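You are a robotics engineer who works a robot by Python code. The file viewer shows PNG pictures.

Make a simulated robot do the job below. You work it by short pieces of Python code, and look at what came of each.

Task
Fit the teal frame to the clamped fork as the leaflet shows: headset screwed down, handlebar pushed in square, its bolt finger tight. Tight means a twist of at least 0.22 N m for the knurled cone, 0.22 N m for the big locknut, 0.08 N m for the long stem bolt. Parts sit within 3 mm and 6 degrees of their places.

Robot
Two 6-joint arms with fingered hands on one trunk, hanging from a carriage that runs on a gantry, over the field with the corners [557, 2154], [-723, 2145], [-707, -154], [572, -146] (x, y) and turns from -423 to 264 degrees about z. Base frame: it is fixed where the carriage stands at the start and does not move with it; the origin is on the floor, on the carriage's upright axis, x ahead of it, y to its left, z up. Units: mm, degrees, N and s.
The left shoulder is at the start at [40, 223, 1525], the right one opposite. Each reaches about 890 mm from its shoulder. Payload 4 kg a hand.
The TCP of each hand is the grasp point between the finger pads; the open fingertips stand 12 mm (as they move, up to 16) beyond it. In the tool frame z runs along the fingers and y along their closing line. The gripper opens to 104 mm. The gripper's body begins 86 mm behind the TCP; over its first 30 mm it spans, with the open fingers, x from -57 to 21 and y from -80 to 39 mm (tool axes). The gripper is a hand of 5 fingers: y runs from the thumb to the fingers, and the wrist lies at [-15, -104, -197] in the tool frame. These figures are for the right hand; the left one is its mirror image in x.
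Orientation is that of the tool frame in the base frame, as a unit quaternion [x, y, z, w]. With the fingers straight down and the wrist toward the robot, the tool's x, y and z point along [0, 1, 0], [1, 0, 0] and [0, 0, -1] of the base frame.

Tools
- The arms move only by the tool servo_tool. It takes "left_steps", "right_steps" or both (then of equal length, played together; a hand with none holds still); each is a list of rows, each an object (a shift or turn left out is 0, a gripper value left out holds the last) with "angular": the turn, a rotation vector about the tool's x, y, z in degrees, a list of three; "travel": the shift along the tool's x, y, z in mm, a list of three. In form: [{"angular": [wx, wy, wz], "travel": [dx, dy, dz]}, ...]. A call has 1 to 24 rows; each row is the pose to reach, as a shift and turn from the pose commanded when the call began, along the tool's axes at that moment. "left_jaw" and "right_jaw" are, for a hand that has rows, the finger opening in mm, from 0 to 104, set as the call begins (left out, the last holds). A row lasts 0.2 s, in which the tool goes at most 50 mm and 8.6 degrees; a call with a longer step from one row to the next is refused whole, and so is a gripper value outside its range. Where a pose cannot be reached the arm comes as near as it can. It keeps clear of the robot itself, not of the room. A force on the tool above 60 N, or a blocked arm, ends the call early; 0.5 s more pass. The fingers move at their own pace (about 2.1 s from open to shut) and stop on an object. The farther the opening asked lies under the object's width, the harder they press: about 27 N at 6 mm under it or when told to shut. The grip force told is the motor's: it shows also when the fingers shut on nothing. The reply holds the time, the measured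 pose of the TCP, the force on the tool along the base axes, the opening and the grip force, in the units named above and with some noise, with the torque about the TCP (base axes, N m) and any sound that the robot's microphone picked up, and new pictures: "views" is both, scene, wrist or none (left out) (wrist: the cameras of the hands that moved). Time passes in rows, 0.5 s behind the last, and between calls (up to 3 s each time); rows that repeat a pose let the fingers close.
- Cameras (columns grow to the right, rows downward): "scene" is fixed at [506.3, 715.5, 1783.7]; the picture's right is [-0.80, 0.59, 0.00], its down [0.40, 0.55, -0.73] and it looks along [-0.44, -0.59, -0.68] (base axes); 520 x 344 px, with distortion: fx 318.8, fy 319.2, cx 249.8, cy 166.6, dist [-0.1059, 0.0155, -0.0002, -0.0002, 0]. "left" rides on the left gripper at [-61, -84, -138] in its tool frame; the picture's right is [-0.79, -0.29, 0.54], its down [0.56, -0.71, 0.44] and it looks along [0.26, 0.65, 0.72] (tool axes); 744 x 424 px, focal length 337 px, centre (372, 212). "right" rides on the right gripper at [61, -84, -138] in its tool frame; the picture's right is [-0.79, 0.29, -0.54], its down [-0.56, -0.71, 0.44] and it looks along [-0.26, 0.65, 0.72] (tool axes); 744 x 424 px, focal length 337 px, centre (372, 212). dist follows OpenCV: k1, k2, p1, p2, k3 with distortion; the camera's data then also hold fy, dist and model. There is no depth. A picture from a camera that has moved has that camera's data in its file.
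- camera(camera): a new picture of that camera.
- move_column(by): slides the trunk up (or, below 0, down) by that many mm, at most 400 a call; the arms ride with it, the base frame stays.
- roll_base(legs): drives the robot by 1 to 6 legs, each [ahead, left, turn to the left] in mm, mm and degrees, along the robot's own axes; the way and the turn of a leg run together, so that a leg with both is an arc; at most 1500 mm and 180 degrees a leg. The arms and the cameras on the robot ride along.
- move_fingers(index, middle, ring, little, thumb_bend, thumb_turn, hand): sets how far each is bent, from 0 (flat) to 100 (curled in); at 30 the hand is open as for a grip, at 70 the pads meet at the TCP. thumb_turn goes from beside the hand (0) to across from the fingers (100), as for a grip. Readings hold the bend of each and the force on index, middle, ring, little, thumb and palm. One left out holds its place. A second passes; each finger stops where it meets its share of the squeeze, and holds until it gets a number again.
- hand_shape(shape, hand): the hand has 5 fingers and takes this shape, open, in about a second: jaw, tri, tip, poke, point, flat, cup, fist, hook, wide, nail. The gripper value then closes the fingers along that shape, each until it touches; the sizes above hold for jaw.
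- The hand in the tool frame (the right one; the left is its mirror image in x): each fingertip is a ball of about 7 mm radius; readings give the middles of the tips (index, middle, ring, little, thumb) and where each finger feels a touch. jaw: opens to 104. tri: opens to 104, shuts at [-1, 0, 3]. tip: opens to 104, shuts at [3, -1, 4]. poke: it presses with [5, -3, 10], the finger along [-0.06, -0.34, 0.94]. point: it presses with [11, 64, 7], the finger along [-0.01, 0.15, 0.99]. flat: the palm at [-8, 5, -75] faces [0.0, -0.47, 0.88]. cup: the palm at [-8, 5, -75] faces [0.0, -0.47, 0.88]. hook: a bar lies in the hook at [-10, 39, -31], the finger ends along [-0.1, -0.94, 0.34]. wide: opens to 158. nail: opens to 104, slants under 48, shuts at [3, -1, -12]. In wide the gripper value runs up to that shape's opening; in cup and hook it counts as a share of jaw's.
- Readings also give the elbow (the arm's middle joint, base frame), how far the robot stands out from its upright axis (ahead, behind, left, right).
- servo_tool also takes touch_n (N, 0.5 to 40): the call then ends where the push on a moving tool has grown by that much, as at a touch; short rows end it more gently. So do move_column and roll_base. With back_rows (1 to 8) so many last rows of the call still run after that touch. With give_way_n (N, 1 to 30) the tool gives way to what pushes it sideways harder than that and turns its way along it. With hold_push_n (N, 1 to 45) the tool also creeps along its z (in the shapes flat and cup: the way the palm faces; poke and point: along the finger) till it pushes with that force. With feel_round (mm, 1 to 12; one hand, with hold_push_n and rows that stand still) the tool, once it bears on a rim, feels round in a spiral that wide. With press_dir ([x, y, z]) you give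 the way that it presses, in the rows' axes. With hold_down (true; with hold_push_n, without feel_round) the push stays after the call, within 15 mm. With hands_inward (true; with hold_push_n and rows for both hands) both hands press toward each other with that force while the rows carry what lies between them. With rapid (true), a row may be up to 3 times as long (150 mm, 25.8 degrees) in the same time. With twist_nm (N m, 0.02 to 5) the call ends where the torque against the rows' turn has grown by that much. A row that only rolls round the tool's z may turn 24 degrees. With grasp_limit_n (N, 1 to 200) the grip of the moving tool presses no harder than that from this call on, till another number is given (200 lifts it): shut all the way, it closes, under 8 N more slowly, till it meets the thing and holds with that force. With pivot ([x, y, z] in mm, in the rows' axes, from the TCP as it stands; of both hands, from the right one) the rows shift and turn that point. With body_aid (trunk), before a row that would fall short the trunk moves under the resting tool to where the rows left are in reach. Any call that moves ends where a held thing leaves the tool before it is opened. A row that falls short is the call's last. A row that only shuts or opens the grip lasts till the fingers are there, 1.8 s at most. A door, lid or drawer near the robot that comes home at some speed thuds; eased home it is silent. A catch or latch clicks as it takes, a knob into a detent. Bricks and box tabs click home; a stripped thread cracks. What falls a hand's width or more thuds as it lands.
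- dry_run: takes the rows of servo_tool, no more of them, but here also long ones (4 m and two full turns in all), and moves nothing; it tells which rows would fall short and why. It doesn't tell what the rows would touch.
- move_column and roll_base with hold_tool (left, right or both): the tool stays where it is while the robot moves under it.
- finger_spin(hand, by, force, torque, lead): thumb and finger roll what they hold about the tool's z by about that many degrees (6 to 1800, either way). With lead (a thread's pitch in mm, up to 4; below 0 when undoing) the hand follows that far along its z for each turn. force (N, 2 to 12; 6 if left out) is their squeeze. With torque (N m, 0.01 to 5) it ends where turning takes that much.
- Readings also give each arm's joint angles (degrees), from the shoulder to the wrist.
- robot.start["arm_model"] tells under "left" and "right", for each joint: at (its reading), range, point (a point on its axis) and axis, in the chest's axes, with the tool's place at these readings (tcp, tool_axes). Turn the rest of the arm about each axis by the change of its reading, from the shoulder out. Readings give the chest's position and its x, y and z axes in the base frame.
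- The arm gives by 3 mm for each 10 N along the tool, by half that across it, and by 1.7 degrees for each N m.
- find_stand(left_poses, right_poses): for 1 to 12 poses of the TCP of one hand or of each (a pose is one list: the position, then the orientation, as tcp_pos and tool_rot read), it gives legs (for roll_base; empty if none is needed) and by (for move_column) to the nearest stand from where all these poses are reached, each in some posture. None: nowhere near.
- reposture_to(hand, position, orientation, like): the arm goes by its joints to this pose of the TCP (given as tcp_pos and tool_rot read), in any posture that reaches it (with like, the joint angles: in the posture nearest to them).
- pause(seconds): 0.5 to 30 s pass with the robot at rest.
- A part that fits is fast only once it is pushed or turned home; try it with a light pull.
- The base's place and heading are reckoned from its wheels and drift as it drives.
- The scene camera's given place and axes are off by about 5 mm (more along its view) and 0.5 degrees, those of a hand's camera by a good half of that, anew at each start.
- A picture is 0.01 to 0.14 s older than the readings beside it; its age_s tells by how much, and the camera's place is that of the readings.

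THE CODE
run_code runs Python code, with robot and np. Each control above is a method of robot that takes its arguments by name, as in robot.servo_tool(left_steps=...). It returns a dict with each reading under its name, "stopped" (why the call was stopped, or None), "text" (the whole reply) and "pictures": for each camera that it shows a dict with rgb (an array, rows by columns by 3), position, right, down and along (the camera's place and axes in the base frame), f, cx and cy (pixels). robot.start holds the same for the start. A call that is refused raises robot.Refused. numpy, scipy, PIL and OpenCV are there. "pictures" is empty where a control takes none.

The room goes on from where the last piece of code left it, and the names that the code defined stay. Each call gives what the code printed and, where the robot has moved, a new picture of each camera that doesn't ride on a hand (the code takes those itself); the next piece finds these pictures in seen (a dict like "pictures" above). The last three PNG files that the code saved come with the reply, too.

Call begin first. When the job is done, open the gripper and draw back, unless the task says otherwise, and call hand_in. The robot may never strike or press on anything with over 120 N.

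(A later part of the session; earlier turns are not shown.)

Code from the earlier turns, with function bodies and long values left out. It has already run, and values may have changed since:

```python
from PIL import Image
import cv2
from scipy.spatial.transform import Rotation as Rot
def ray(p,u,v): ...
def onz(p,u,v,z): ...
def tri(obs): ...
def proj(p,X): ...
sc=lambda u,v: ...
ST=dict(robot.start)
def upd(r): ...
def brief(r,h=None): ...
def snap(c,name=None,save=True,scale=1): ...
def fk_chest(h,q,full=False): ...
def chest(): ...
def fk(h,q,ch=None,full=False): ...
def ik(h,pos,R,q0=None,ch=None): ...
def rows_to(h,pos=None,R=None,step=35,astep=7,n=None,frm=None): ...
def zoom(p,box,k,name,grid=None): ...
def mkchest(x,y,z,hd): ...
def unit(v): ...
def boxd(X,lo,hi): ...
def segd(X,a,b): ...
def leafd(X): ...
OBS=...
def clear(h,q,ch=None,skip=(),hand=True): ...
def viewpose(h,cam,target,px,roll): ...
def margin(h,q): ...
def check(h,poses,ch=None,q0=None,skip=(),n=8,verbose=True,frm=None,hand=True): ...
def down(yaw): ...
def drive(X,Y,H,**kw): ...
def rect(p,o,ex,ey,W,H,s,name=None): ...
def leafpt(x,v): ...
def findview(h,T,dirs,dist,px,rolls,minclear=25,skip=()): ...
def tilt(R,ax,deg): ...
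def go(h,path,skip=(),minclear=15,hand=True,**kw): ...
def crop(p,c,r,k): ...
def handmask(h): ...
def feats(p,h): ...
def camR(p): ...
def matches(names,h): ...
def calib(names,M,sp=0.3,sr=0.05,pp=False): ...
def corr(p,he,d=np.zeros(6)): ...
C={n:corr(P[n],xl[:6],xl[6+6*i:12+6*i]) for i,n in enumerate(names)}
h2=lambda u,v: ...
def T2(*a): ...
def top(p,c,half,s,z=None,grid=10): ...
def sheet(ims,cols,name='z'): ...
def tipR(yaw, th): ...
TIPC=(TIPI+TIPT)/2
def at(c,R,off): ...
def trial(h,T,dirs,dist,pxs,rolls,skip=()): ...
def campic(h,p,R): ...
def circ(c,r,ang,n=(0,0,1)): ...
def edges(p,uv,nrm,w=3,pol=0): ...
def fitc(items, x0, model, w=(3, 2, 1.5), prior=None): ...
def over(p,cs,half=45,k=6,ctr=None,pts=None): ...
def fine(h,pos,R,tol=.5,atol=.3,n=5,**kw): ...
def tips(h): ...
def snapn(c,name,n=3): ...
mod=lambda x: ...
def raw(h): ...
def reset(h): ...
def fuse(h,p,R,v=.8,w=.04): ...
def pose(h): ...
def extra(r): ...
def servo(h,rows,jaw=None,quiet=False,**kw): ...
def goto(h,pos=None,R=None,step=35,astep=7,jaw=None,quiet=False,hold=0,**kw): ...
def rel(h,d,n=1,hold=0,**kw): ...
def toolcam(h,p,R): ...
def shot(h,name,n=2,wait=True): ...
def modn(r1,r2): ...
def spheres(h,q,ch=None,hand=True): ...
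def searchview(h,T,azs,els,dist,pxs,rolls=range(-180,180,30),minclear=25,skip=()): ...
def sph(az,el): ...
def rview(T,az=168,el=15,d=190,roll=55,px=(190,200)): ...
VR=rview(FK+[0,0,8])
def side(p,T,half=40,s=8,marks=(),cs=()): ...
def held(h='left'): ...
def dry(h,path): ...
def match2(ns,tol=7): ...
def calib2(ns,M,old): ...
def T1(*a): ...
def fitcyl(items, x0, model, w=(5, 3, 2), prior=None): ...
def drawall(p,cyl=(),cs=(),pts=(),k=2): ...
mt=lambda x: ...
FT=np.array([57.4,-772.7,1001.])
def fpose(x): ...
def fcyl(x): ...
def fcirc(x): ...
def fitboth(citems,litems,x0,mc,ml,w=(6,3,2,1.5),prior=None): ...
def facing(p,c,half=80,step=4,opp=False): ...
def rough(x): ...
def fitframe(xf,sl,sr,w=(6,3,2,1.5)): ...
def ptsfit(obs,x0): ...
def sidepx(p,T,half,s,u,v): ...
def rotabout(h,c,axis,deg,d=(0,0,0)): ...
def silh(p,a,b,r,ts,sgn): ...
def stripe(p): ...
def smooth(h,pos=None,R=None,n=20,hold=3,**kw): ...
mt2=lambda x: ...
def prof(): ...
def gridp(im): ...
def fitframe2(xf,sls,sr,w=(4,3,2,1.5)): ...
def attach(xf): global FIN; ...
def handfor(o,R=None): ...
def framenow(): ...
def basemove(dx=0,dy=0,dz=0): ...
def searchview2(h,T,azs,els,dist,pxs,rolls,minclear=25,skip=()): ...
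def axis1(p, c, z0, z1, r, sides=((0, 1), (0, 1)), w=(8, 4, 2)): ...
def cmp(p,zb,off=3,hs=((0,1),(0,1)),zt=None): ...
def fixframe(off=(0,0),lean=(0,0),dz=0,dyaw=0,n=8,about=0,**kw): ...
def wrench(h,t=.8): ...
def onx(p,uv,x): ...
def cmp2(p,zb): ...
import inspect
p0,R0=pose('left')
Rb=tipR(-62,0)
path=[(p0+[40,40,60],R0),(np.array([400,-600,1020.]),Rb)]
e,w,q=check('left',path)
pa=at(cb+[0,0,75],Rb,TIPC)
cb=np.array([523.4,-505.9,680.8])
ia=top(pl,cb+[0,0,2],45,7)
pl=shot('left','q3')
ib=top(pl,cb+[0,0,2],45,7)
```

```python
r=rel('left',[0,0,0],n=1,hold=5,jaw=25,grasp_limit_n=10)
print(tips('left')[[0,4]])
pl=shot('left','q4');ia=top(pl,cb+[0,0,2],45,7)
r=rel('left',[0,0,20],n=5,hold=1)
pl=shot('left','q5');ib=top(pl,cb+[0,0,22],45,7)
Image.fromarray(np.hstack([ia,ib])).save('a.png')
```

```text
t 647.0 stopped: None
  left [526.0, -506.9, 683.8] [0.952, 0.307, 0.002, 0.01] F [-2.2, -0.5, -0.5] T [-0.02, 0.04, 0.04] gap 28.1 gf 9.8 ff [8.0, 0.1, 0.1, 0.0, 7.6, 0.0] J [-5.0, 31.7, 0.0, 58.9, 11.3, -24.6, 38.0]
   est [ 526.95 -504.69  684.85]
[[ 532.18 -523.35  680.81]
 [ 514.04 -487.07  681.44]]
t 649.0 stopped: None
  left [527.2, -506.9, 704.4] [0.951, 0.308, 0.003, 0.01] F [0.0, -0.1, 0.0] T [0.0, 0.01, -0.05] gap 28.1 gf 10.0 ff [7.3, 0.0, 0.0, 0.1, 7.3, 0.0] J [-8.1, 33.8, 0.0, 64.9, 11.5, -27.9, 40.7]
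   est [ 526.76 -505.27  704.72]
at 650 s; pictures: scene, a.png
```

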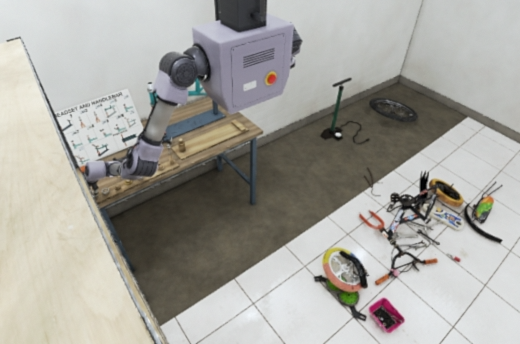

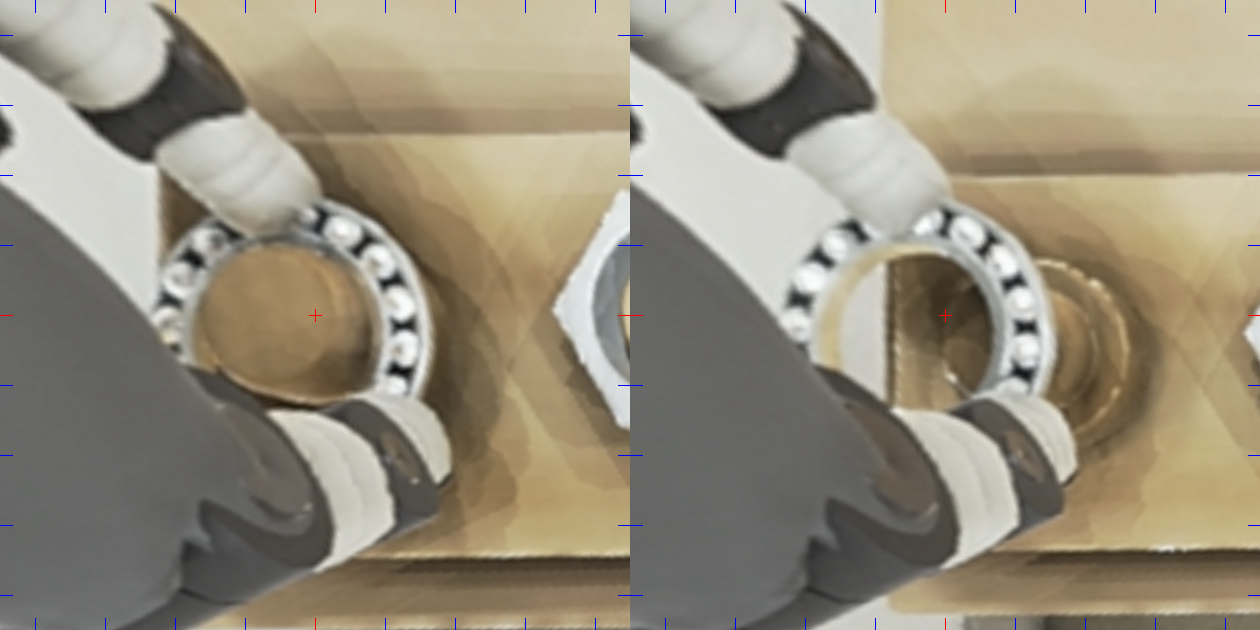

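```python
ims=[]
for k in ['a4','a5','a6','b1','c1','c2','c3','d1','d2','q4','q5']:
    t=C[k].get('tips')
    if t is not None: print(k,round(np.linalg.norm(t[0]-t[4]),1),((t[0]+t[4])/2).round(1))
for k in ['c3','d1','q5']:
    ims.append(cv2.resize(C[k]['rgb'][150:400,280:560],None,fx=1.8,fy=1.8,interpolation=cv2.INTER_CUBIC))
Image.fromarray(np.hstack(ims)).save('a.png')
print(ST['left_fingertips'],ST.get('left_touch'))
```

```text
a4 70.8 [ 408.4 -504.8  680.5]
a5 49.1 [ 408.9 -505.1  679.2]
a6 46.5 [ 389.7 -506.3  729.2]
b1 48.1 [  57.1 -769.9 1018.3]
c1 70.9 [ 233.5 -506.6  716.8]
c2 70.9 [ 234.1 -506.8  679.9]
c3 50.8 [ 235.2 -504.1  728.8]
d1 50.1 [  57.8 -774.8 1013.4]
d2 50.1 [  57.3 -773.5 1007.7]
q4 40.6 [ 522.8 -505.4  681.1]
q5 40.5 [ 523.5 -505.6  701.3]
[[-6.7, 18.1, 4.4], [9.4, -3.5, -59.0], [26.3, -4.2, -65.0], [42.3, -7.2, -70.0], [1.2, -21.6, 2.5]] [[-6.6, 17.4, 4.8], None, None, None, [0.6, -19.7, 3.7]]
at 650 s; pictures: a.png
```

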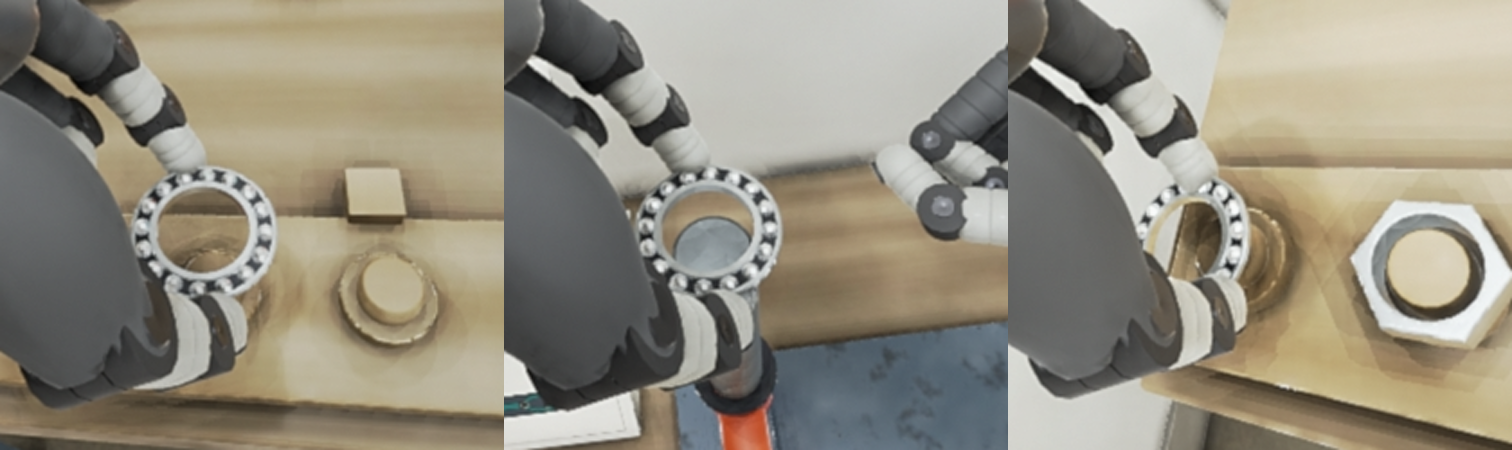

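```python
r=rel('left',[-1.5,-0.8,-8],n=3,hold=1,touch_n=2)
pl=shot('left','q6');ia=top(pl,cb+[0,0,12],45,7)
r=rel('left',[0,0,-10.5],n=5,hold=1,touch_n=2)
r=rel('left',[0,0,0],n=1,hold=6,jaw=25,grasp_limit_n=4)
t=tips('left');print(np.linalg.norm(t[0]-t[4]),ST['left_touch'],ST['left_fingertips'])
pl=shot('left','q7');ib=top(pl,cb+[0,0,3],45,7)
Image.fromarray(np.hstack([ia,ib])).save('a.png')
```

```text
t 650.6 stopped: None
  left [525.8, -506.6, 696.4] [0.951, 0.308, 0.003, 0.01] F [0.3, -0.1, -1.0] T [0.01, -0.03, 0.01] gap 28.1 gf 10.1 ff [7.6, 0.1, 0.0, 0.0, 7.8, 0.0] J [-6.7, 32.8, 0.0, 62.5, 11.4, -26.6, 39.5]
   est [ 525.35 -506.27  696.69]
t 652.8 stopped: stopped in row 6 (left hand): the force on the tool changed by as much as was asked; the commanded pose now lies on the row's line, as far along as the tool got
  left [522.4, -505.4, 687.0] [0.951, 0.308, 0.002, 0.01] F [-1.6, -1.4, -0.8] T [-0.01, 0.01, 0.02] gap 28.1 gf 10.1 ff [8.6, 0.0, 0.0, 0.0, 7.7, 0.0] J [-5.7, 31.9, 0.0, 60.1, 11.0, -25.2, 38.8]
   est [ 525.4  -506.25  687.  ]
   >> ["stopped in row 6 (left hand): the force on the tool changed by as much as was asked; the commanded pose now lies on the row's line, as far along as the tool got"]
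t 654.3 stopped: None
  left [522.8, -505.4, 687.3] [0.951, 0.308, 0.002, 0.01] F [-1.1, -1.2, -1.3] T [0.0, -0.01, 0.01] gap 28.1 gf 4.2 ff [3.5, 0.0, 0.0, 0.0, 2.9, 0.1] J [-5.7, 31.9, 0.0, 60.1, 11.0, -25.2, 38.8]
   est [ 525.4  -506.25  687.  ]
43.15935588027238 [[-5.8, 16.4, 3.7], None, None, None, [0.1, -20.3, 3.0]] [[-6.7, 19.2, 3.6], [9.5, -1.7, -57.1], [27.0, -5.0, -63.3], [42.7, -7.6, -69.1], [-0.5, -23.5, 2.6]]
at 655 s; pictures: scene, a.png
```

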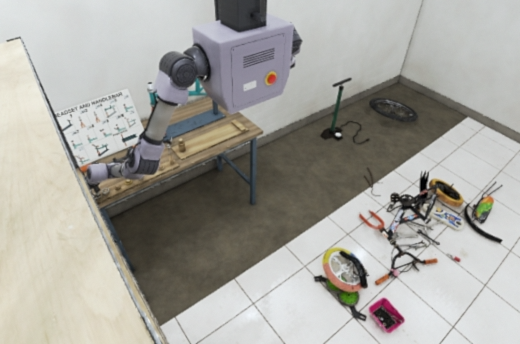

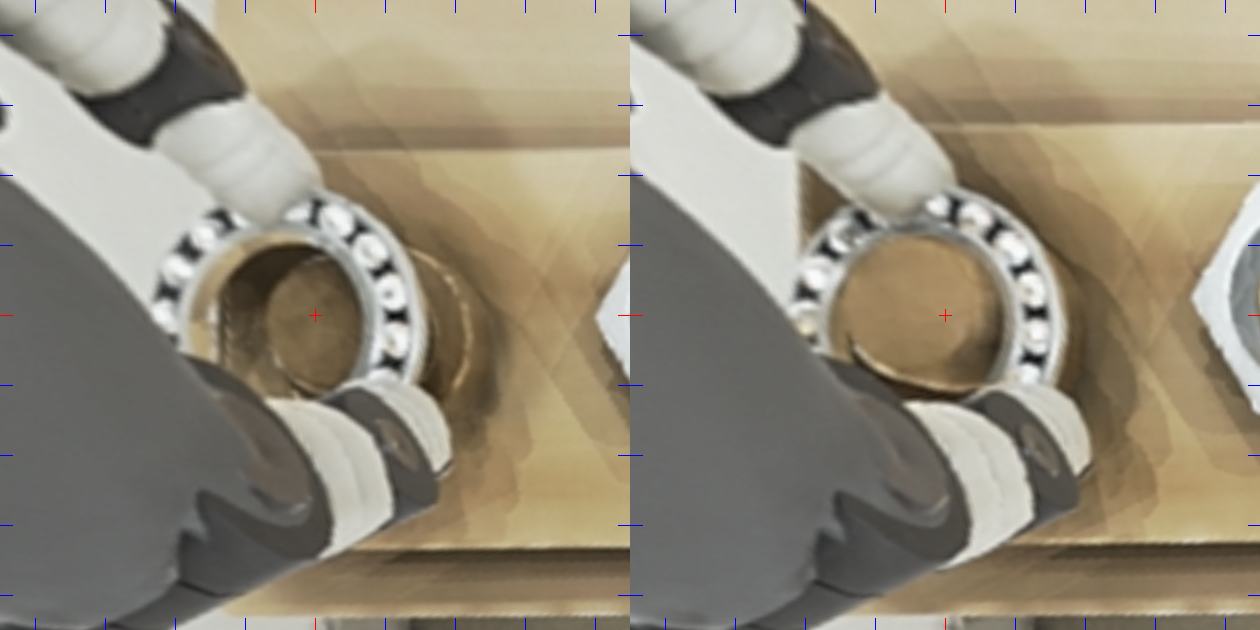

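```python
r=rel('left',[0,0,-1.5],n=2,hold=1)
r=rel('left',[0,0,0],n=1,hold=5,jaw=54)
pl=shot('left','q8');ia=top(pl,cb+[0,0,2],45,7)
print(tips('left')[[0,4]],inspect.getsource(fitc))
Image.fromarray(ia).save('a.png')
```

```text
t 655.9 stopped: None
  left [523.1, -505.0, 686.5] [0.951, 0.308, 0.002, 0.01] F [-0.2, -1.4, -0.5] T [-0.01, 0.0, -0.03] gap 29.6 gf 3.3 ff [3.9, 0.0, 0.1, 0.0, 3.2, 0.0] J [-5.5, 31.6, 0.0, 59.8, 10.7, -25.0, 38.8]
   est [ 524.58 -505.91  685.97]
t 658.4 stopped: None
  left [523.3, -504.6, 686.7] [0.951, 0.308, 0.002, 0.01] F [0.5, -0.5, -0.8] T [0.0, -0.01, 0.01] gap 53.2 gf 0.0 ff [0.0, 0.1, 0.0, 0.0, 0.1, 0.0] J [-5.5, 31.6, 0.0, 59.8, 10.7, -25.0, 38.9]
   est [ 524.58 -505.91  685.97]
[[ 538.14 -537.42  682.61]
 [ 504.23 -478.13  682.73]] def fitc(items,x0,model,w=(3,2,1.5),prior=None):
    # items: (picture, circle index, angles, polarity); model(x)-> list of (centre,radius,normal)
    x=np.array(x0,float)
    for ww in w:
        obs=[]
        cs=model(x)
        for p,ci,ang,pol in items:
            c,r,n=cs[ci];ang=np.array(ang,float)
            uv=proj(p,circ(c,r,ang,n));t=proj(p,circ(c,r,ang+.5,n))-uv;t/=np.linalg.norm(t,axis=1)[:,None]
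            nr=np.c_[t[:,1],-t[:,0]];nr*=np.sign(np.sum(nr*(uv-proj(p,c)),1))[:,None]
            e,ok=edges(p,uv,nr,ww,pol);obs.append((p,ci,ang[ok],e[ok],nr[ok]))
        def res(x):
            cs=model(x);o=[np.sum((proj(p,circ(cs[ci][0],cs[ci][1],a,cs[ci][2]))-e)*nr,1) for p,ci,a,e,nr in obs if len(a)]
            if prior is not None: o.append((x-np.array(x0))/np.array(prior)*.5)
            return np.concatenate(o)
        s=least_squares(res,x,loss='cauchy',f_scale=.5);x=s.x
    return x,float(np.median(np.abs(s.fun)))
at 659 s; pictures: scene, a.png
```

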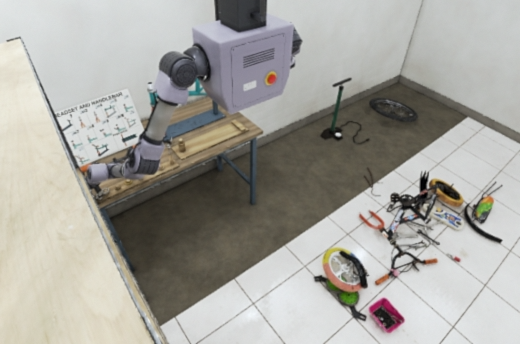

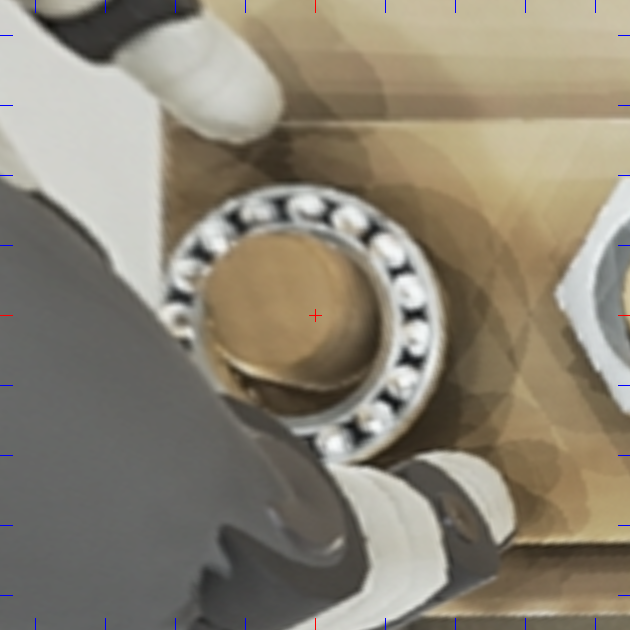

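```python
cb=np.array([525.8,-504.2,680.0])
r=goto('left',*at(cb,Rb,TIPC),step=2,hold=1)
r=rel('left',[0,0,0],n=1,hold=10,jaw=25,grasp_limit_n=4)
t=tips('left');print(np.linalg.norm(t[0]-t[4]),ST['left_touch'],t[[0,4]])
pl=shot('left','q8');ia=top(pl,cb+[0,0,2.8],45,7)
r=rel('left',[0,0,20],n=5,hold=1)
t=tips('left');print(np.linalg.norm(t[0]-t[4]),ST['left_touch'],t[[0,4]])
pl=shot('left','q9');ib=top(pl,cb+[0,0,22.8],45,7)
Image.fromarray(np.hstack([ia,ib])).save('a.png')
```

```text
t 660.2 stopped: None
  left [530.0, -501.7, 683.4] [0.951, 0.308, 0.002, 0.01] F [0.6, 0.8, 0.4] T [0.0, 0.03, 0.0] gap 53.2 gf 0.0 ff [0.0, 0.0, 0.0, 0.0, 0.0, 0.0] J [-5.3, 32.0, 0.0, 58.5, 12.0, -23.9, 37.6]
   est [ 529.59 -502.23  683.64]
t 662.9 stopped: None
  left [529.8, -502.0, 683.4] [0.951, 0.308, 0.002, 0.01] F [0.6, -0.9, 0.9] T [0.01, -0.02, 0.02] gap 38.3 gf 3.7 ff [3.3, 0.1, 0.0, 0.0, 3.0, 0.1] J [-5.3, 32.0, 0.0, 58.5, 12.0, -23.9, 37.7]
   est [ 529.59 -502.23  683.64]
52.92494685873578 [[-8.0, 19.6, 3.6], None, None, None, [0.0, -19.8, 2.8]] [[ 538.12 -527.27  680.03]
 [ 514.41 -479.95  680.54]]
t 664.9 stopped: None
  left [529.3, -504.4, 703.8] [0.951, 0.308, 0.003, 0.01] F [0.0, 0.1, 0.1] T [-0.03, -0.01, 0.03] gap 38.3 gf 4.4 ff [3.1, 0.0, 0.0, 0.1, 3.2, 0.0] J [-8.2, 34.2, 0.0, 64.5, 12.4, -27.4, 40.2]
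   est [ 529.37 -502.5   703.69]
52.71157368168788 [[-8.3, 19.3, 4.1], None, None, None, [0.9, -20.2, 2.6]] [[ 537.89 -527.55  700.09]
 [ 513.69 -480.72  700.38]]
at 665 s; pictures: scene, a.png
```

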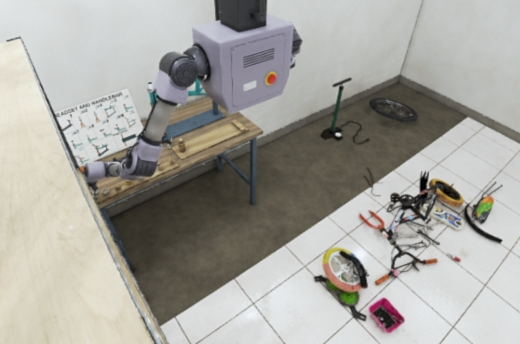

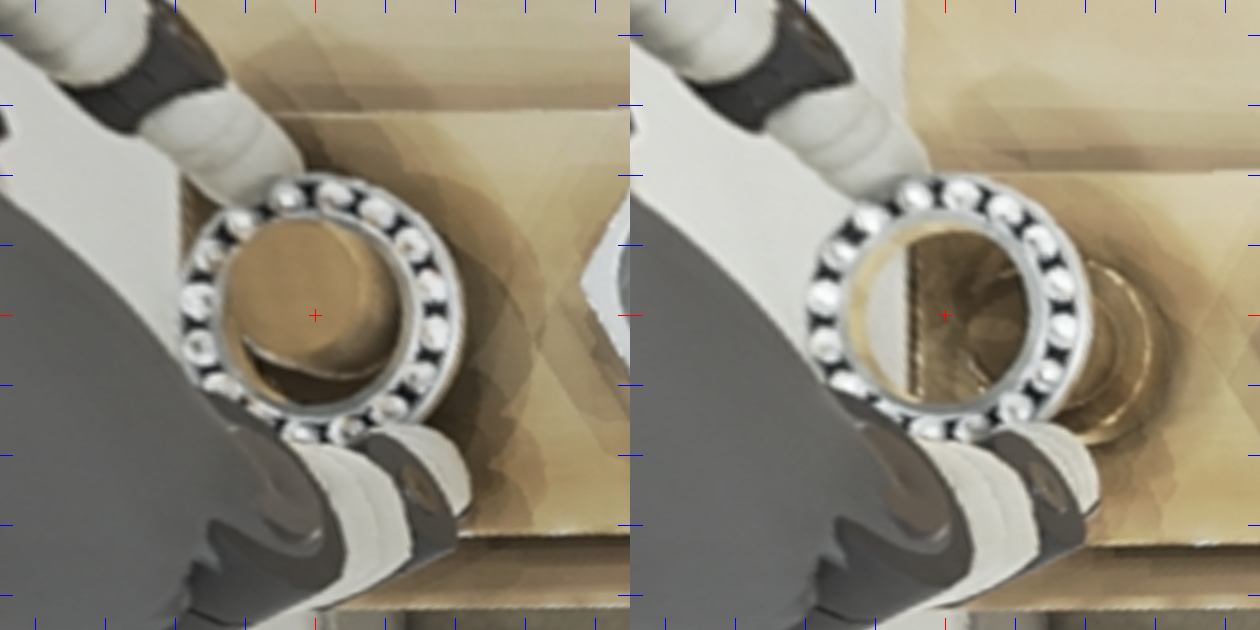

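```python
p0,R0=pose('left');RINGC=R0.T@(np.array([525.3,-504.3,700.1])-p0);RINGN=R0.T@[0,0,1.];print(RINGC,RINGN)
OBS['frame']=lambda X:np.minimum(np.minimum(segd(X,[57.4,-773,875],[57.4,-773,945])-25,segd(X,[57,-773,915],[-205,-776,845])-17),np.minimum(segd(X,[-205,-776,850],[-185,-775,965])-20,boxd(X,[-410,-828,830],[-200,-728,865])))
Rs=Rot.from_euler('z',-18,degrees=True).as_matrix()@R0
path=[(p0+[-10,-5,70],R0),(np.array([400,-600,950.]),R0),at(FT+[130,40,70],Rs,RINGC),at(FT+[0,0,40],Rs,RINGC)]
check('left',path,skip=('parts','bench'))
print(VR)
check('right',[(np.array([-350,-720,1080.]),pose('right')[1]),rview(FT)])
check('right',[rview(FT+[0,0,-15])],q0=ik('right',*rview(FT))[0])
```

```text
[-4.65 -1.19  3.77] [-0.    0.02 -1.  ]
check left err 0.0 margin 1 dq 10 clear (33, 'fork', 'f4') q [ 37. -22.   0.  83. -33. -85.  18.]
(array([  -9.76, -794.18,  943.4 ]), array([[ 0.46,  0.29,  0.84],
       [ 0.2 , -0.95,  0.23],
       [ 0.87,  0.06, -0.49]]))
check right err 0.0 margin 3 dq 19 clear (-40, 'frame', 'wrist') q [ 47. -11.   0.  38.  60. -57. -13.]
check right err 0.0 margin 12 dq 6 clear (-50, 'frame', 'wrist') q [ 51. -11.   0.  28.  65. -54. -20.]
at 665 s; pictures: none, as the robot has not moved
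```

```python
for bx in (-85,-150,-200,-250):
  for cz in (1330,1400):
    ch=mkchest(bx,-134,cz,-90);s=''
    for nm,c,yaw in (('st',FT,-60),('st',FT,-90),('st',FT,-120),('st',FT,-150),('nut',[466,-505,684],-90),('cone',[292,-505,684],-90),('brk',[82,-712,682],-135)):
        p,R=at(c,tipR(yaw,0),TIPC)
        q,e=ik('left',p,R,[10,30,0,80,0,-60,0],ch)
        s+=' | %s%d e%d j2 %d j4 %d j6 %d'%(nm,yaw,e,q[1],q[3],q[5])
    print(bx,cz,s)
```

```text
-85 1330  | st-60 e6 j2 -22 j4 72 j6 -82 | st-90 e0 j2 -19 j4 83 j6 -79 | st-120 e0 j2 -12 j4 86 j6 -85 | st-150 e0 j2 -5 j4 78 j6 -93 | nut-90 e0 j2 34 j4 69 j6 -26 | cone-90 e0 j2 14 j4 87 j6 -33 | brk-135 e0 j2 -2 j4 41 j6 -42
-85 1400  | st-60 e0 j2 -22 j4 66 j6 -73 | st-90 e0 j2 -18 j4 77 j6 -69 | st-120 e0 j2 -11 j4 79 j6 -75 | st-150 e0 j2 -4 j4 71 j6 -84 | nut-90 e0 j2 29 j4 44 j6 -21 | cone-90 e0 j2 11 j4 67 j6 -21 | brk-135 e30 j2 -2 j4 16 j6 -27
-150 1330  | st-60 e0 j2 -16 j4 78 j6 -84 | st-90 e0 j2 -10 j4 87 j6 -82 | st-120 e0 j2 -2 j4 87 j6 -87 | st-150 e0 j2 3 j4 78 j6 -94 | nut-90 e0 j2 39 j4 55 j6 -27 | cone-90 e0 j2 23 j4 82 j6 -30 | brk-135 e0 j2 3 j4 39 j6 -44
-150 1400  | st-60 e0 j2 -15 j4 71 j6 -74 | st-90 e0 j2 -9 j4 80 j6 -72 | st-120 e0 j2 -2 j4 81 j6 -77 | st-150 e0 j2 3 j4 71 j6 -85 | nut-90 e19 j2 35 j4 21 j6 -26 | cone-90 e0 j2 18 j4 63 j6 -20 | brk-135 e34 j2 3 j4 17 j6 -31
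-200 1330  | st-60 e0 j2 -10 j4 80 j6 -85 | st-90 e0 j2 -3 j4 88 j6 -83 | st-120 e0 j2 4 j4 87 j6 -87 | st-150 e0 j2 9 j4 76 j6 -94 | nut-90 e2 j2 42 j4 21 j6 -34 | cone-90 e0 j2 28 j4 77 j6 -28 | brk-135 e0 j2 8 j4 31 j6 -44
-200 1400  | st-60 e0 j2 -9 j4 73 j6 -75 | st-90 e0 j2 -3 j4 82 j6 -73 | st-120 e0 j2 4 j4 81 j6 -77 | st-150 e0 j2 9 j4 69 j6 -85 | nut-90 e46 j2 37 j4 21 j6 -27 | cone-90 e0 j2 23 j4 57 j6 -19 | brk-135 e40 j2 7 j4 18 j6 -34
-250 1330  | st-60 e0 j2 -3 j4 81 j6 -85 | st-90 e0 j2 3 j4 88 j6 -83 | st-120 e0 j2 11 j4 85 j6 -86 | st-150 e0 j2 15 j4 72 j6 -93 | nut-90 e32 j2 44 j4 21 j6 -34 | cone-90 e0 j2 33 j4 71 j6 -26 | brk-135 e6 j2 13 j4 19 j6 -43
-250 1400  | st-60 e0 j2 -3 j4 74 j6 -75 | st-90 e0 j2 3 j4 81 j6 -72 | st-120 e0 j2 10 j4 79 j6 -76 | st-150 e0 j2 14 j4 64 j6 -85 | nut-90 e75 j2 40 j4 21 j6 -27 | cone-90 e0 j2 28 j4 47 j6 -21 | brk-135 e50 j2 11 j4 19 j6 -36
at 665 s; pictures: none, as the robot has not moved
```

```python
def sv(h,T,ch,azs,els,ds,pxs,rolls,minclear=25,q0=[30,10,0,60,30,-60,0],maxn=40):
    out=[]
    for az in azs:
     for el in els:
      for d in ds:
       for px in pxs:
        for roll in rolls:
            p,R=viewpose(h,np.array(T)+d*sph(az,el),T,px,roll)
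            q,e=ik(h,p,R,q0,ch)
            if e<1 and margin(h,q)>5 and q[3]>22 and q[1]>-9 and abs(q[5])>15:
                c=clear(h,q,ch)
                if c[0]>minclear:
                    if len(out)<maxn: print(len(out),az,el,d,px,roll,p.round(),q.round(),c)
                    out.append((p,R,q))
    return out
ch=mkchest(-170,-134,1310,-90)
o=sv('right',FT,ch,(165,180,195),(5,20),(170,220),((190,200),(130,120)),range(-30,121,30))
```

```text
at 665 s; pictures: none, as the robot has not moved
```

```python
o=sv('right',FT,ch,(150,165,180,195),(10,25,40),(190,250),((190,200),(130,120),(372,100)),range(-60,121,30),minclear=20,maxn=60)
print(len(o))
```

```text
0
at 665 s; pictures: none, as the robot has not moved
```

```python
for az,el,d,roll in ((168,15,190,55),(168,15,190,20),(168,15,190,-10),(150,20,220,20),(180,25,220,20),(150,20,220,60)):
    p,R=viewpose('right',FT+d*sph(az,el),FT,(190,200),roll);q,e=ik('right',p,R,[30,10,0,60,30,-60,0],ch)
    print(az,el,d,roll,p.round(),round(e),q.round(),clear('right',q,ch))
print(ST['right_fingertips'],ST['right_shape'])
```

```text
168 15 190 55 [  -9. -796.  934.] 1 [ 58. -18.   0.  19.  62. -46. -18.] (-40, 'frame', 'wrist')
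168 15 190 20 [  -9. -836.  968.] 13 [ 61. -17.   0.  20.  71. -46. -55.] (-6, 'frame', 'wrist')
168 15 190 -10 [  -0. -850. 1011.] 12 [ 63. -17.   0.  21.  77. -50. -85.] (29, 'frame', 'fore')
150 20 220 20 [ -52. -797.  983.] 22 [ 34. -23.   0.  69.  34. -50. -21.] (11, 'frame', 'palm')
180 25 220 20 [ -26. -848.  991.] 37 [ 67. -17.   0.  19.  58. -57. -49.] (48, 'frame', 'wrist')
150 20 220 60 [ -40. -750.  948.] 38 [ 29. -23.   0.  70.  30. -55.  18.] (-26, 'frame', 'palm')
[[6.9, -5.5, -57.5], [-10.0, -7.5, -56.9], [-25.6, -10.0, -63.0], [-41.9, -10.3, -67.1], [20.1, 18.2, -19.9]] fist
at 665 s; pictures: none, as the robot has not moved
```

```python
ch=mkchest(-150,-134,1330,-90)
o=sv('right',FT,ch,(165,180,190),(12,22),(290,340,390),((190,200),),range(-30,91,30),minclear=25,maxn=60)
print(len(o))
```

```text
0 165 12 290 (190, 200) 0 [-102. -819. 1015.] [ 41.  -9.   0.  60.  70. -60. -58.] (38, 'frame', 'palm')
1 165 12 340 (190, 200) -30 [-139. -806. 1069.] [ 38.  -5.   0.  75.  76. -68. -79.] (75, 'frame', 'f4')
2 165 12 340 (190, 200) 0 [-149. -807. 1025.] [ 38.  -4.   0.  69.  72. -64. -54.] (42, 'frame', 'f4')
3 165 12 390 (190, 200) -30 [-186. -793. 1080.] [ 35.   1.   0.  81.  80. -70. -76.] (98, 'frame', 'f4')
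4 165 12 390 (190, 200) 0 [-196. -794. 1035.] [ 35.   1.   0.  75.  76. -67. -50.] (68, 'frame', 'f4')
5 165 12 390 (190, 200) 30 [-199. -773.  995.] [ 32.   1.   0.  75.  69. -67. -22.] (37, 'frame', 'f4')
6 165 12 390 (190, 200) 90 [-184. -691.  967.] [ 20.  -2.   0.  88.  58. -79.  41.] (30, 'frame', 'f4')
7 165 22 340 (190, 200) 0 [-142. -809. 1058.] [ 40.  -9.   0.  75.  55. -71. -43.] (83, 'frame', 'f4')
8 165 22 340 (190, 200) 30 [-152. -786. 1020.] [ 36.  -8.   0.  76.  49. -72. -14.] (54, 'frame', 'f3')
9 165 22 390 (190, 200) -30 [-170. -798. 1118.] [ 40.  -4.   0.  85.  64. -78. -65.] (138, 'frame', 'f4')
10 165 22 390 (190, 200) 0 [-187. -797. 1076.] [ 39.  -3.   0.  82.  59. -75. -39.] (109, 'frame', 'f4')
11 165 22 390 (190, 200) 30 [-197. -774. 1038.] [ 35.  -3.   0.  83.  53. -76. -10.] (78, 'frame', 'f4')
12 165 22 390 (190, 200) 60 [-196. -735. 1015.] [ 29.  -4.   0.  89.  47. -82.  19.] (44, 'frame', 'f3')
13 165 22 390 (190, 200) 90 [-186. -691. 1011.] [ 24.  -6.   0.  97.  44. -91.  50.] (53, 'frame', 'f0')
14 180 22 340 (190, 200) 60 [-151. -802.  996.] [ 59.  -5.   0.  31.  57. -75.  -9.] (39, 'frame', 'palm')
15 180 22 390 (190, 200) 60 [-197. -802. 1015.] [ 57.  -1.   0.  40.  59. -81.  -6.] (62, 'frame', 'f4')
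16 180 22 390 (190, 200) 90 [-199. -757. 1011.] [ 46.  -1.   0.  60.  54. -92.  31.] (33, 'frame', 'f2')
17
at 665 s; pictures: none, as the robot has not moved
```

```python
VR2=o[1][:2]
r=go('left',path[:2],skip=('parts','bench'),step=25)
r=go('right',[(np.array([-450,-740,1070.]),pose('right')[1])])
basemove(dx=-62)
print(ST['chest position'],ST['robot x, y, heading'])
Rs=Rot.from_euler('z',-45,degrees=True).as_matrix()@R0
pth=[at(FT+[130,40,70],Rs,RINGC),at(FT+[0,0,35],Rs,RINGC)]
check('left',pth);check('right',[VR2]);print(dry('left',pth)[:300]);print(dry('right',[VR2])[:300])
```

```text
check left err 0.0 margin 32 dq 10 clear (38, 'shelf', 'fore') q [ -1.  37.   0. 112.  10. -80.  48.]
t 668.9 stopped: None
  left [402.0, -599.6, 949.7] [0.951, 0.308, 0.002, 0.009] F [0.9, 0.4, 0.2] T [-0.02, -0.03, -0.01] gap 38.0 gf 4.1 ff [3.1, 0.0, 0.0, 0.0, 3.1, 0.0] J [-1.3, 37.2, 0.0, 111.8, 10.6, -80.1, 47.8]
check right err 0.0 margin 10 dq 7 clear (175, 'frame', 'f4') q [  44.   19.    0.   86.   29. -105.   -1.]
t 670.3 stopped: None
  right [-450.0, -740.9, 1073.9] [0.991, 0.056, 0.062, -0.102] F [0.6, 0.1, -0.3] T [0.01, 0.01, 0.0] gap 0.0 gf 0.1 ff [0.1, 0.0, 0.1, 0.0, 0.1, 0.0] J [43.7, 19.3, 0.0, 86.4, 28.7, -105.0, -0.6]
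base [-146.2, -135.7, -90.1] None [-146.1, -135.2, 1328.5]
chest moved [-61.1  -1.1  -0.2]
left [ 0.29  1.14 -0.08]
right [0.3  0.96 1.89]
[-145.8, -135.2, 1328.5] [-146.5, -135.7, -90.1]
check left err 0.0 margin 16 dq 11 clear (29, 'fork', 'f0') q [ 37.  -7.   0.  91.  -1. -90.  -7.]
check right err 0.0 margin 15 dq 15 clear (75, 'frame', 'f4') q [ 37.  -4.   0.  75.  76. -69. -79.]
every row is in reach
left fingertips at the last pose, as now bent (base frame): [[50.0, -797.0, 1037.0], [73.0, -771.0, 1095.0], [90.0, -772.0, 1102.0], [105.0, -772.0, 1108.0], [66.0, -748.0, 1037.0]]
every row is in reach
right fingertips at the last pose, as now bent (base frame): [[-180.0, -774.0, 1097.0], [-186.0, -790.0, 1100.0], [-198.0, -801.0, 1105.0], [-208.0, -814.0, 1111.0], [-134.0, -780.0, 1091.0]]
at 672 s; pictures: scene
```

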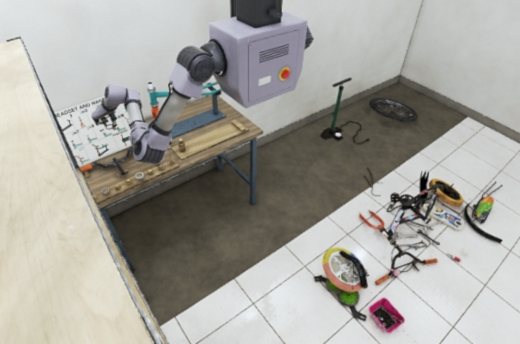

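```python
r=go('left',pth,step=25);r=go('right',[VR2])
def both(T,half=45,s=7,cs=(),marks=(),nm='z',save='a.png'):
    pl=shot('left',nm+'l');pr=shot('right',nm+'r',wait=False)
    im=np.hstack([side(pl,T,half,s,marks,cs),side(pr,T,half,s,marks,cs)]);Image.fromarray(im).save(save);return pl,pr
c,n=held();print(c,n)
pl,pr=both(FT+[0,0,8],half=50,s=7,cs=[(FT,12.5,[0,0,1.]),(c+2.7*n,20.7,n)],nm='u1')
Image.fromarray(np.vstack([pl['rgb'],pr['rgb']])).save('b.png')
```

```text
check left err 0.0 margin 16 dq 11 clear (29, 'fork', 'f0') q [ 37.  -7.   0.  91.  -1. -90.  -7.]
t 676.2 stopped: None
  left [60.7, -773.8, 1038.3] [0.997, -0.078, -0.001, 0.011] F [-0.2, -0.9, 0.1] T [-0.03, 0.0, 0.0] gap 35.7 gf 4.2 ff [3.2, 0.0, 0.0, 0.0, 3.2, 0.0] J [36.7, -7.2, 0.0, 91.1, -1.7, -89.9, -7.2]
check right err 0.0 margin 15 dq 15 clear (75, 'frame', 'f4') q [ 37.  -4.   0.  75.  76. -69. -79.]
t 679.4 stopped: None
  right [-137.6, -810.7, 1069.1] [0.709, 0.54, 0.156, 0.426] F [-0.1, 0.6, -1.0] T [0.0, -0.02, 0.01] gap 0.0 gf 0.1 ff [0.1, 0.0, 0.0, 0.1, 0.1, 0.0] J [38.1, -4.3, 0.0, 73.7, 77.0, -68.3, -80.1]
[  56.87 -772.36 1035.29] [-0.  0.  1.]
at 680 s; pictures: scene, a.png, b.png
```

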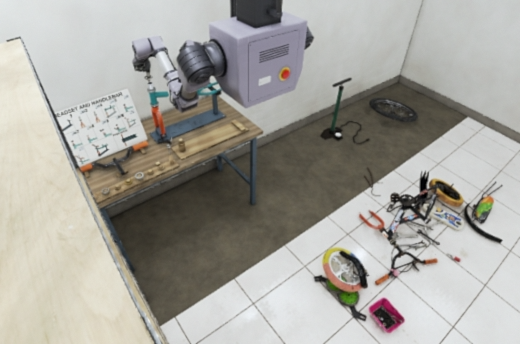

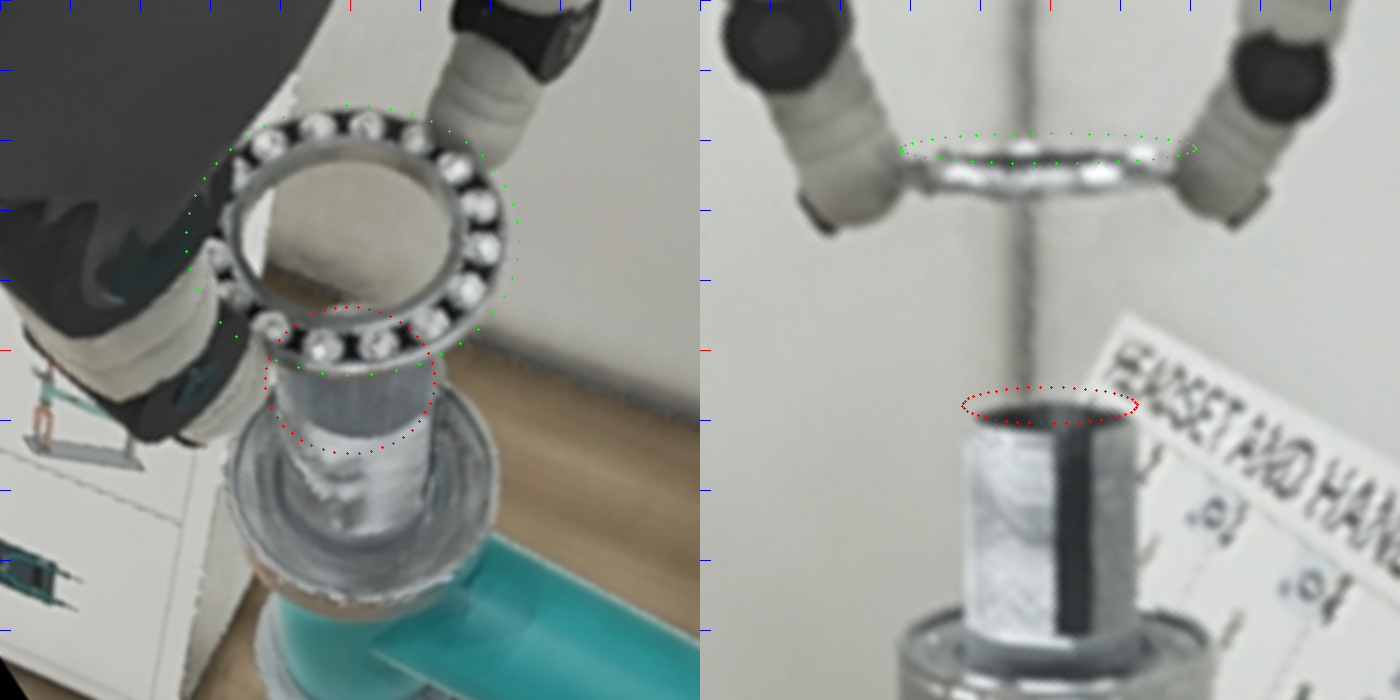

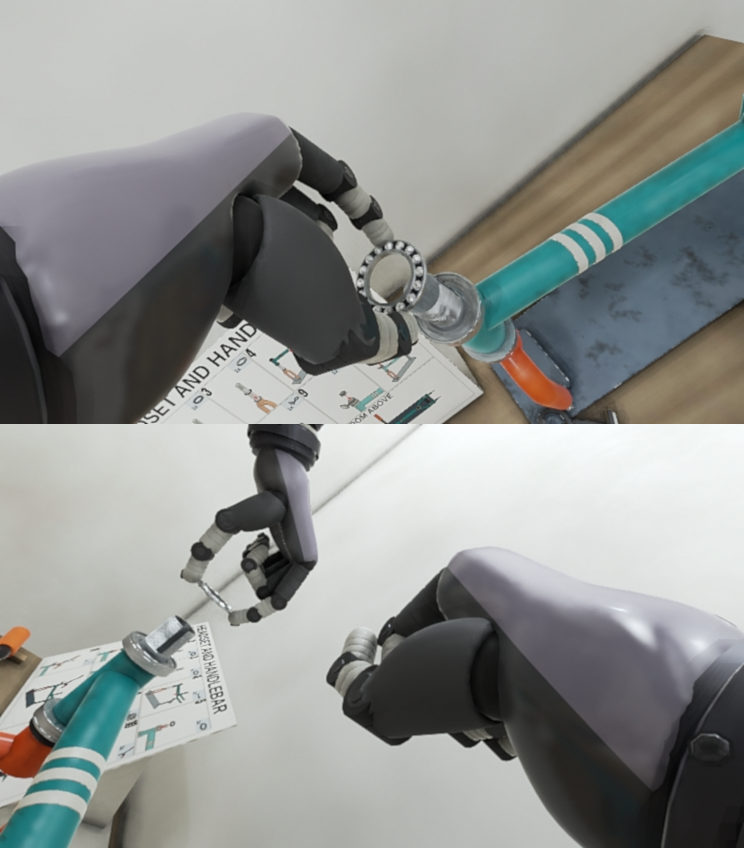

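```python
r=rel('left',[0,-0.8,-27],n=6,hold=1)
c,n=held();print(c,n)
pl,pr=both(FT+[0,0,0],half=32,s=11,cs=[(FT,12.5,[0,0,1.]),(c+2*n,13.15,n)],nm='u2')
```

```text
t 681.5 stopped: None
  left [62.5, -773.8, 1013.2] [0.997, -0.079, -0.002, 0.011] F [0.1, -0.5, -0.6] T [-0.02, 0.0, -0.02] gap 36.8 gf 3.7 ff [3.3, 0.1, 0.0, 0.0, 3.4, 0.0] J [34.3, -7.0, 0.0, 89.8, -1.4, -86.3, -7.4]
   est [  61.85 -774.65 1012.46]
[  57.44 -772.82 1008.67] [-0.  0.  1.]
at 682 s; pictures: scene, a.png
```

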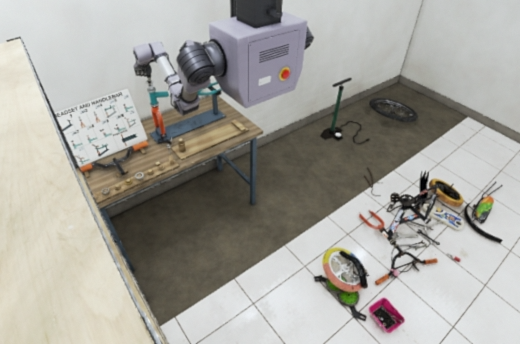

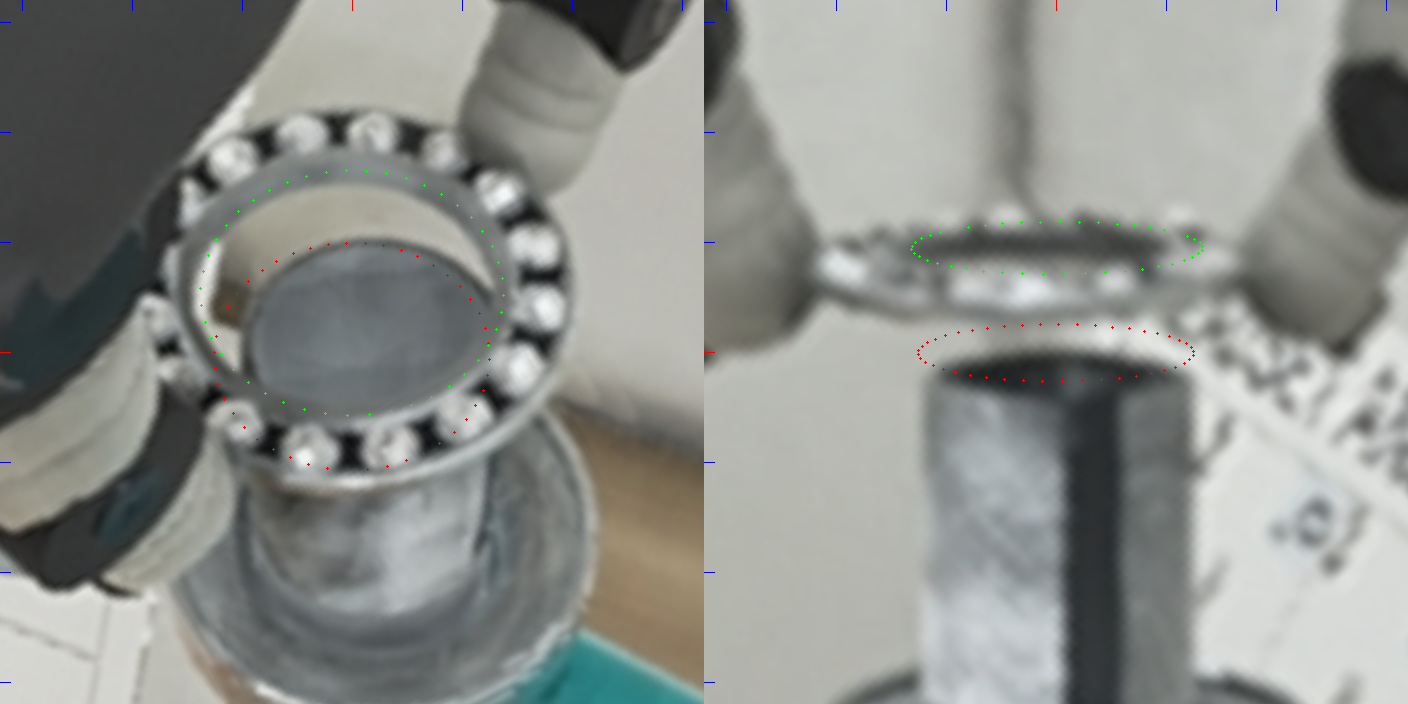

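```python
def solve2(pl,pr,a,b,T=None):
    T=FT if T is None else T
    E=[np.cross(unit([*(T-p['position'])[:2],0]),[0,0,1.])[:2] for p in (pl,pr)]
    return np.linalg.solve(np.array(E),[a,b])
m=solve2(pl,pr,2.4,2.8);print(m)
r=rel('left',[m[0],m[1],-3],n=3,hold=1)
c,n=held();print(c,n)
pl,pr=both(FT+[0,0,0],half=32,s=11,nm='u3')
```

```text
[-1.53 -2.49]
t 683.1 stopped: None
  left [59.6, -777.6, 1010.6] [0.997, -0.079, -0.002, 0.011] F [0.4, 0.1, -0.8] T [0.03, 0.0, 0.02] gap 36.8 gf 4.0 ff [3.4, 0.1, 0.0, 0.0, 3.3, 0.0] J [34.5, -7.2, 0.0, 88.9, -1.6, -85.5, -7.3]
   est [  60.29 -777.11 1009.74]
[  55.88 -775.29 1005.94] [-0.  0.  1.]
at 684 s; pictures: scene, a.png
```

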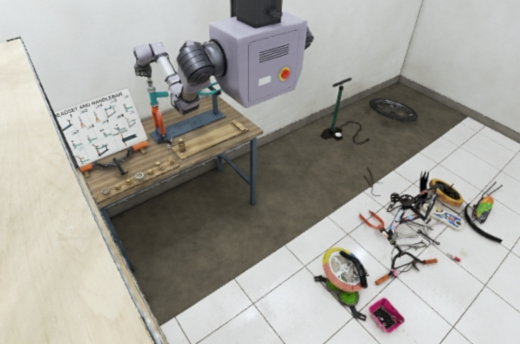

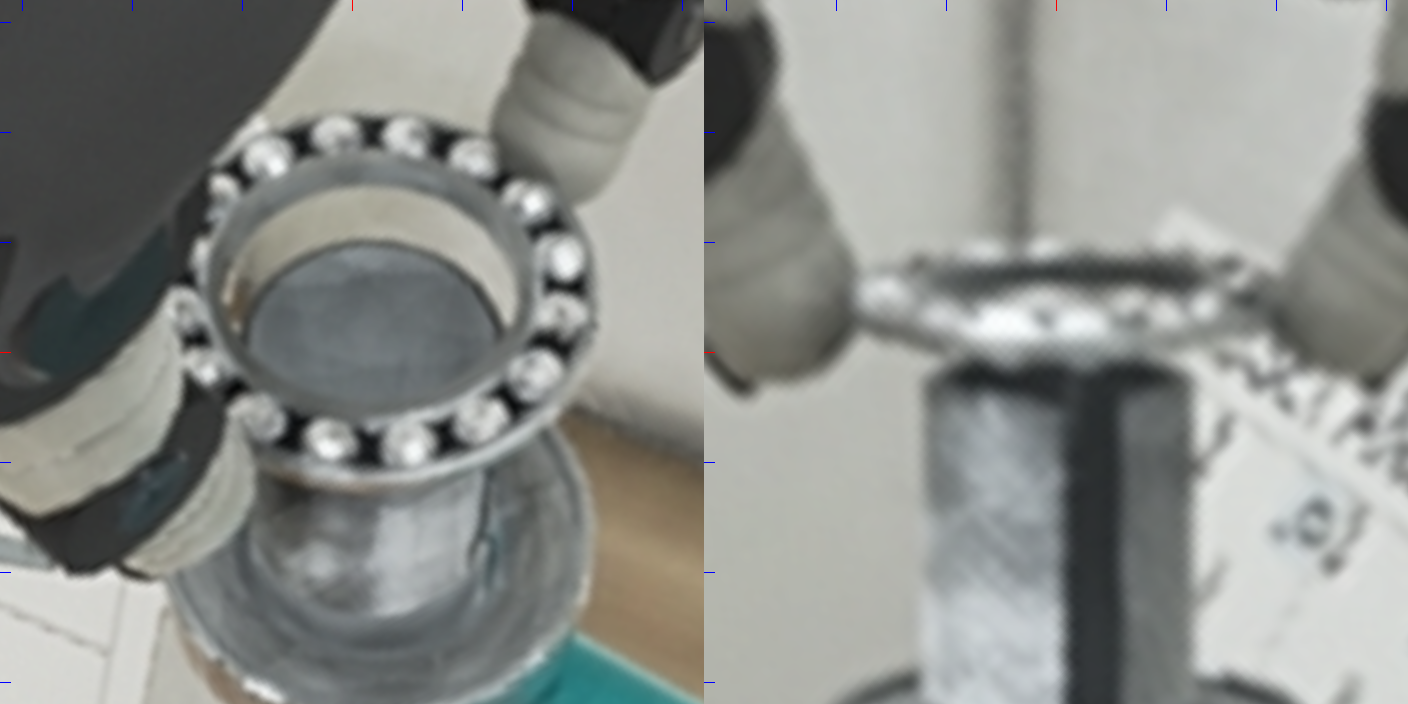

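```python
m=solve2(pl,pr,0.1,-0.4)
r=rel('left',[m[0],m[1],0],n=1,quiet=True)
r=rel('left',[0,0,-14],n=10,hold=1,touch_n=2)
pl,pr=both(FT+[0,0,-12],half=40,s=8,nm='u4')
```

```text
t 686.5 stopped: None
  left [59.7, -776.7, 994.4] [0.997, -0.079, -0.001, 0.01] F [-0.4, 0.1, -0.7] T [0.01, 0.01, -0.02] gap 37.8 gf 4.0 ff [3.2, 0.0, 0.0, 0.0, 3.1, 0.0] J [33.3, -7.3, 0.0, 87.9, -1.7, -83.3, -7.4]
   est [  59.91 -776.35  995.41]
at 687 s; pictures: scene, a.png
```

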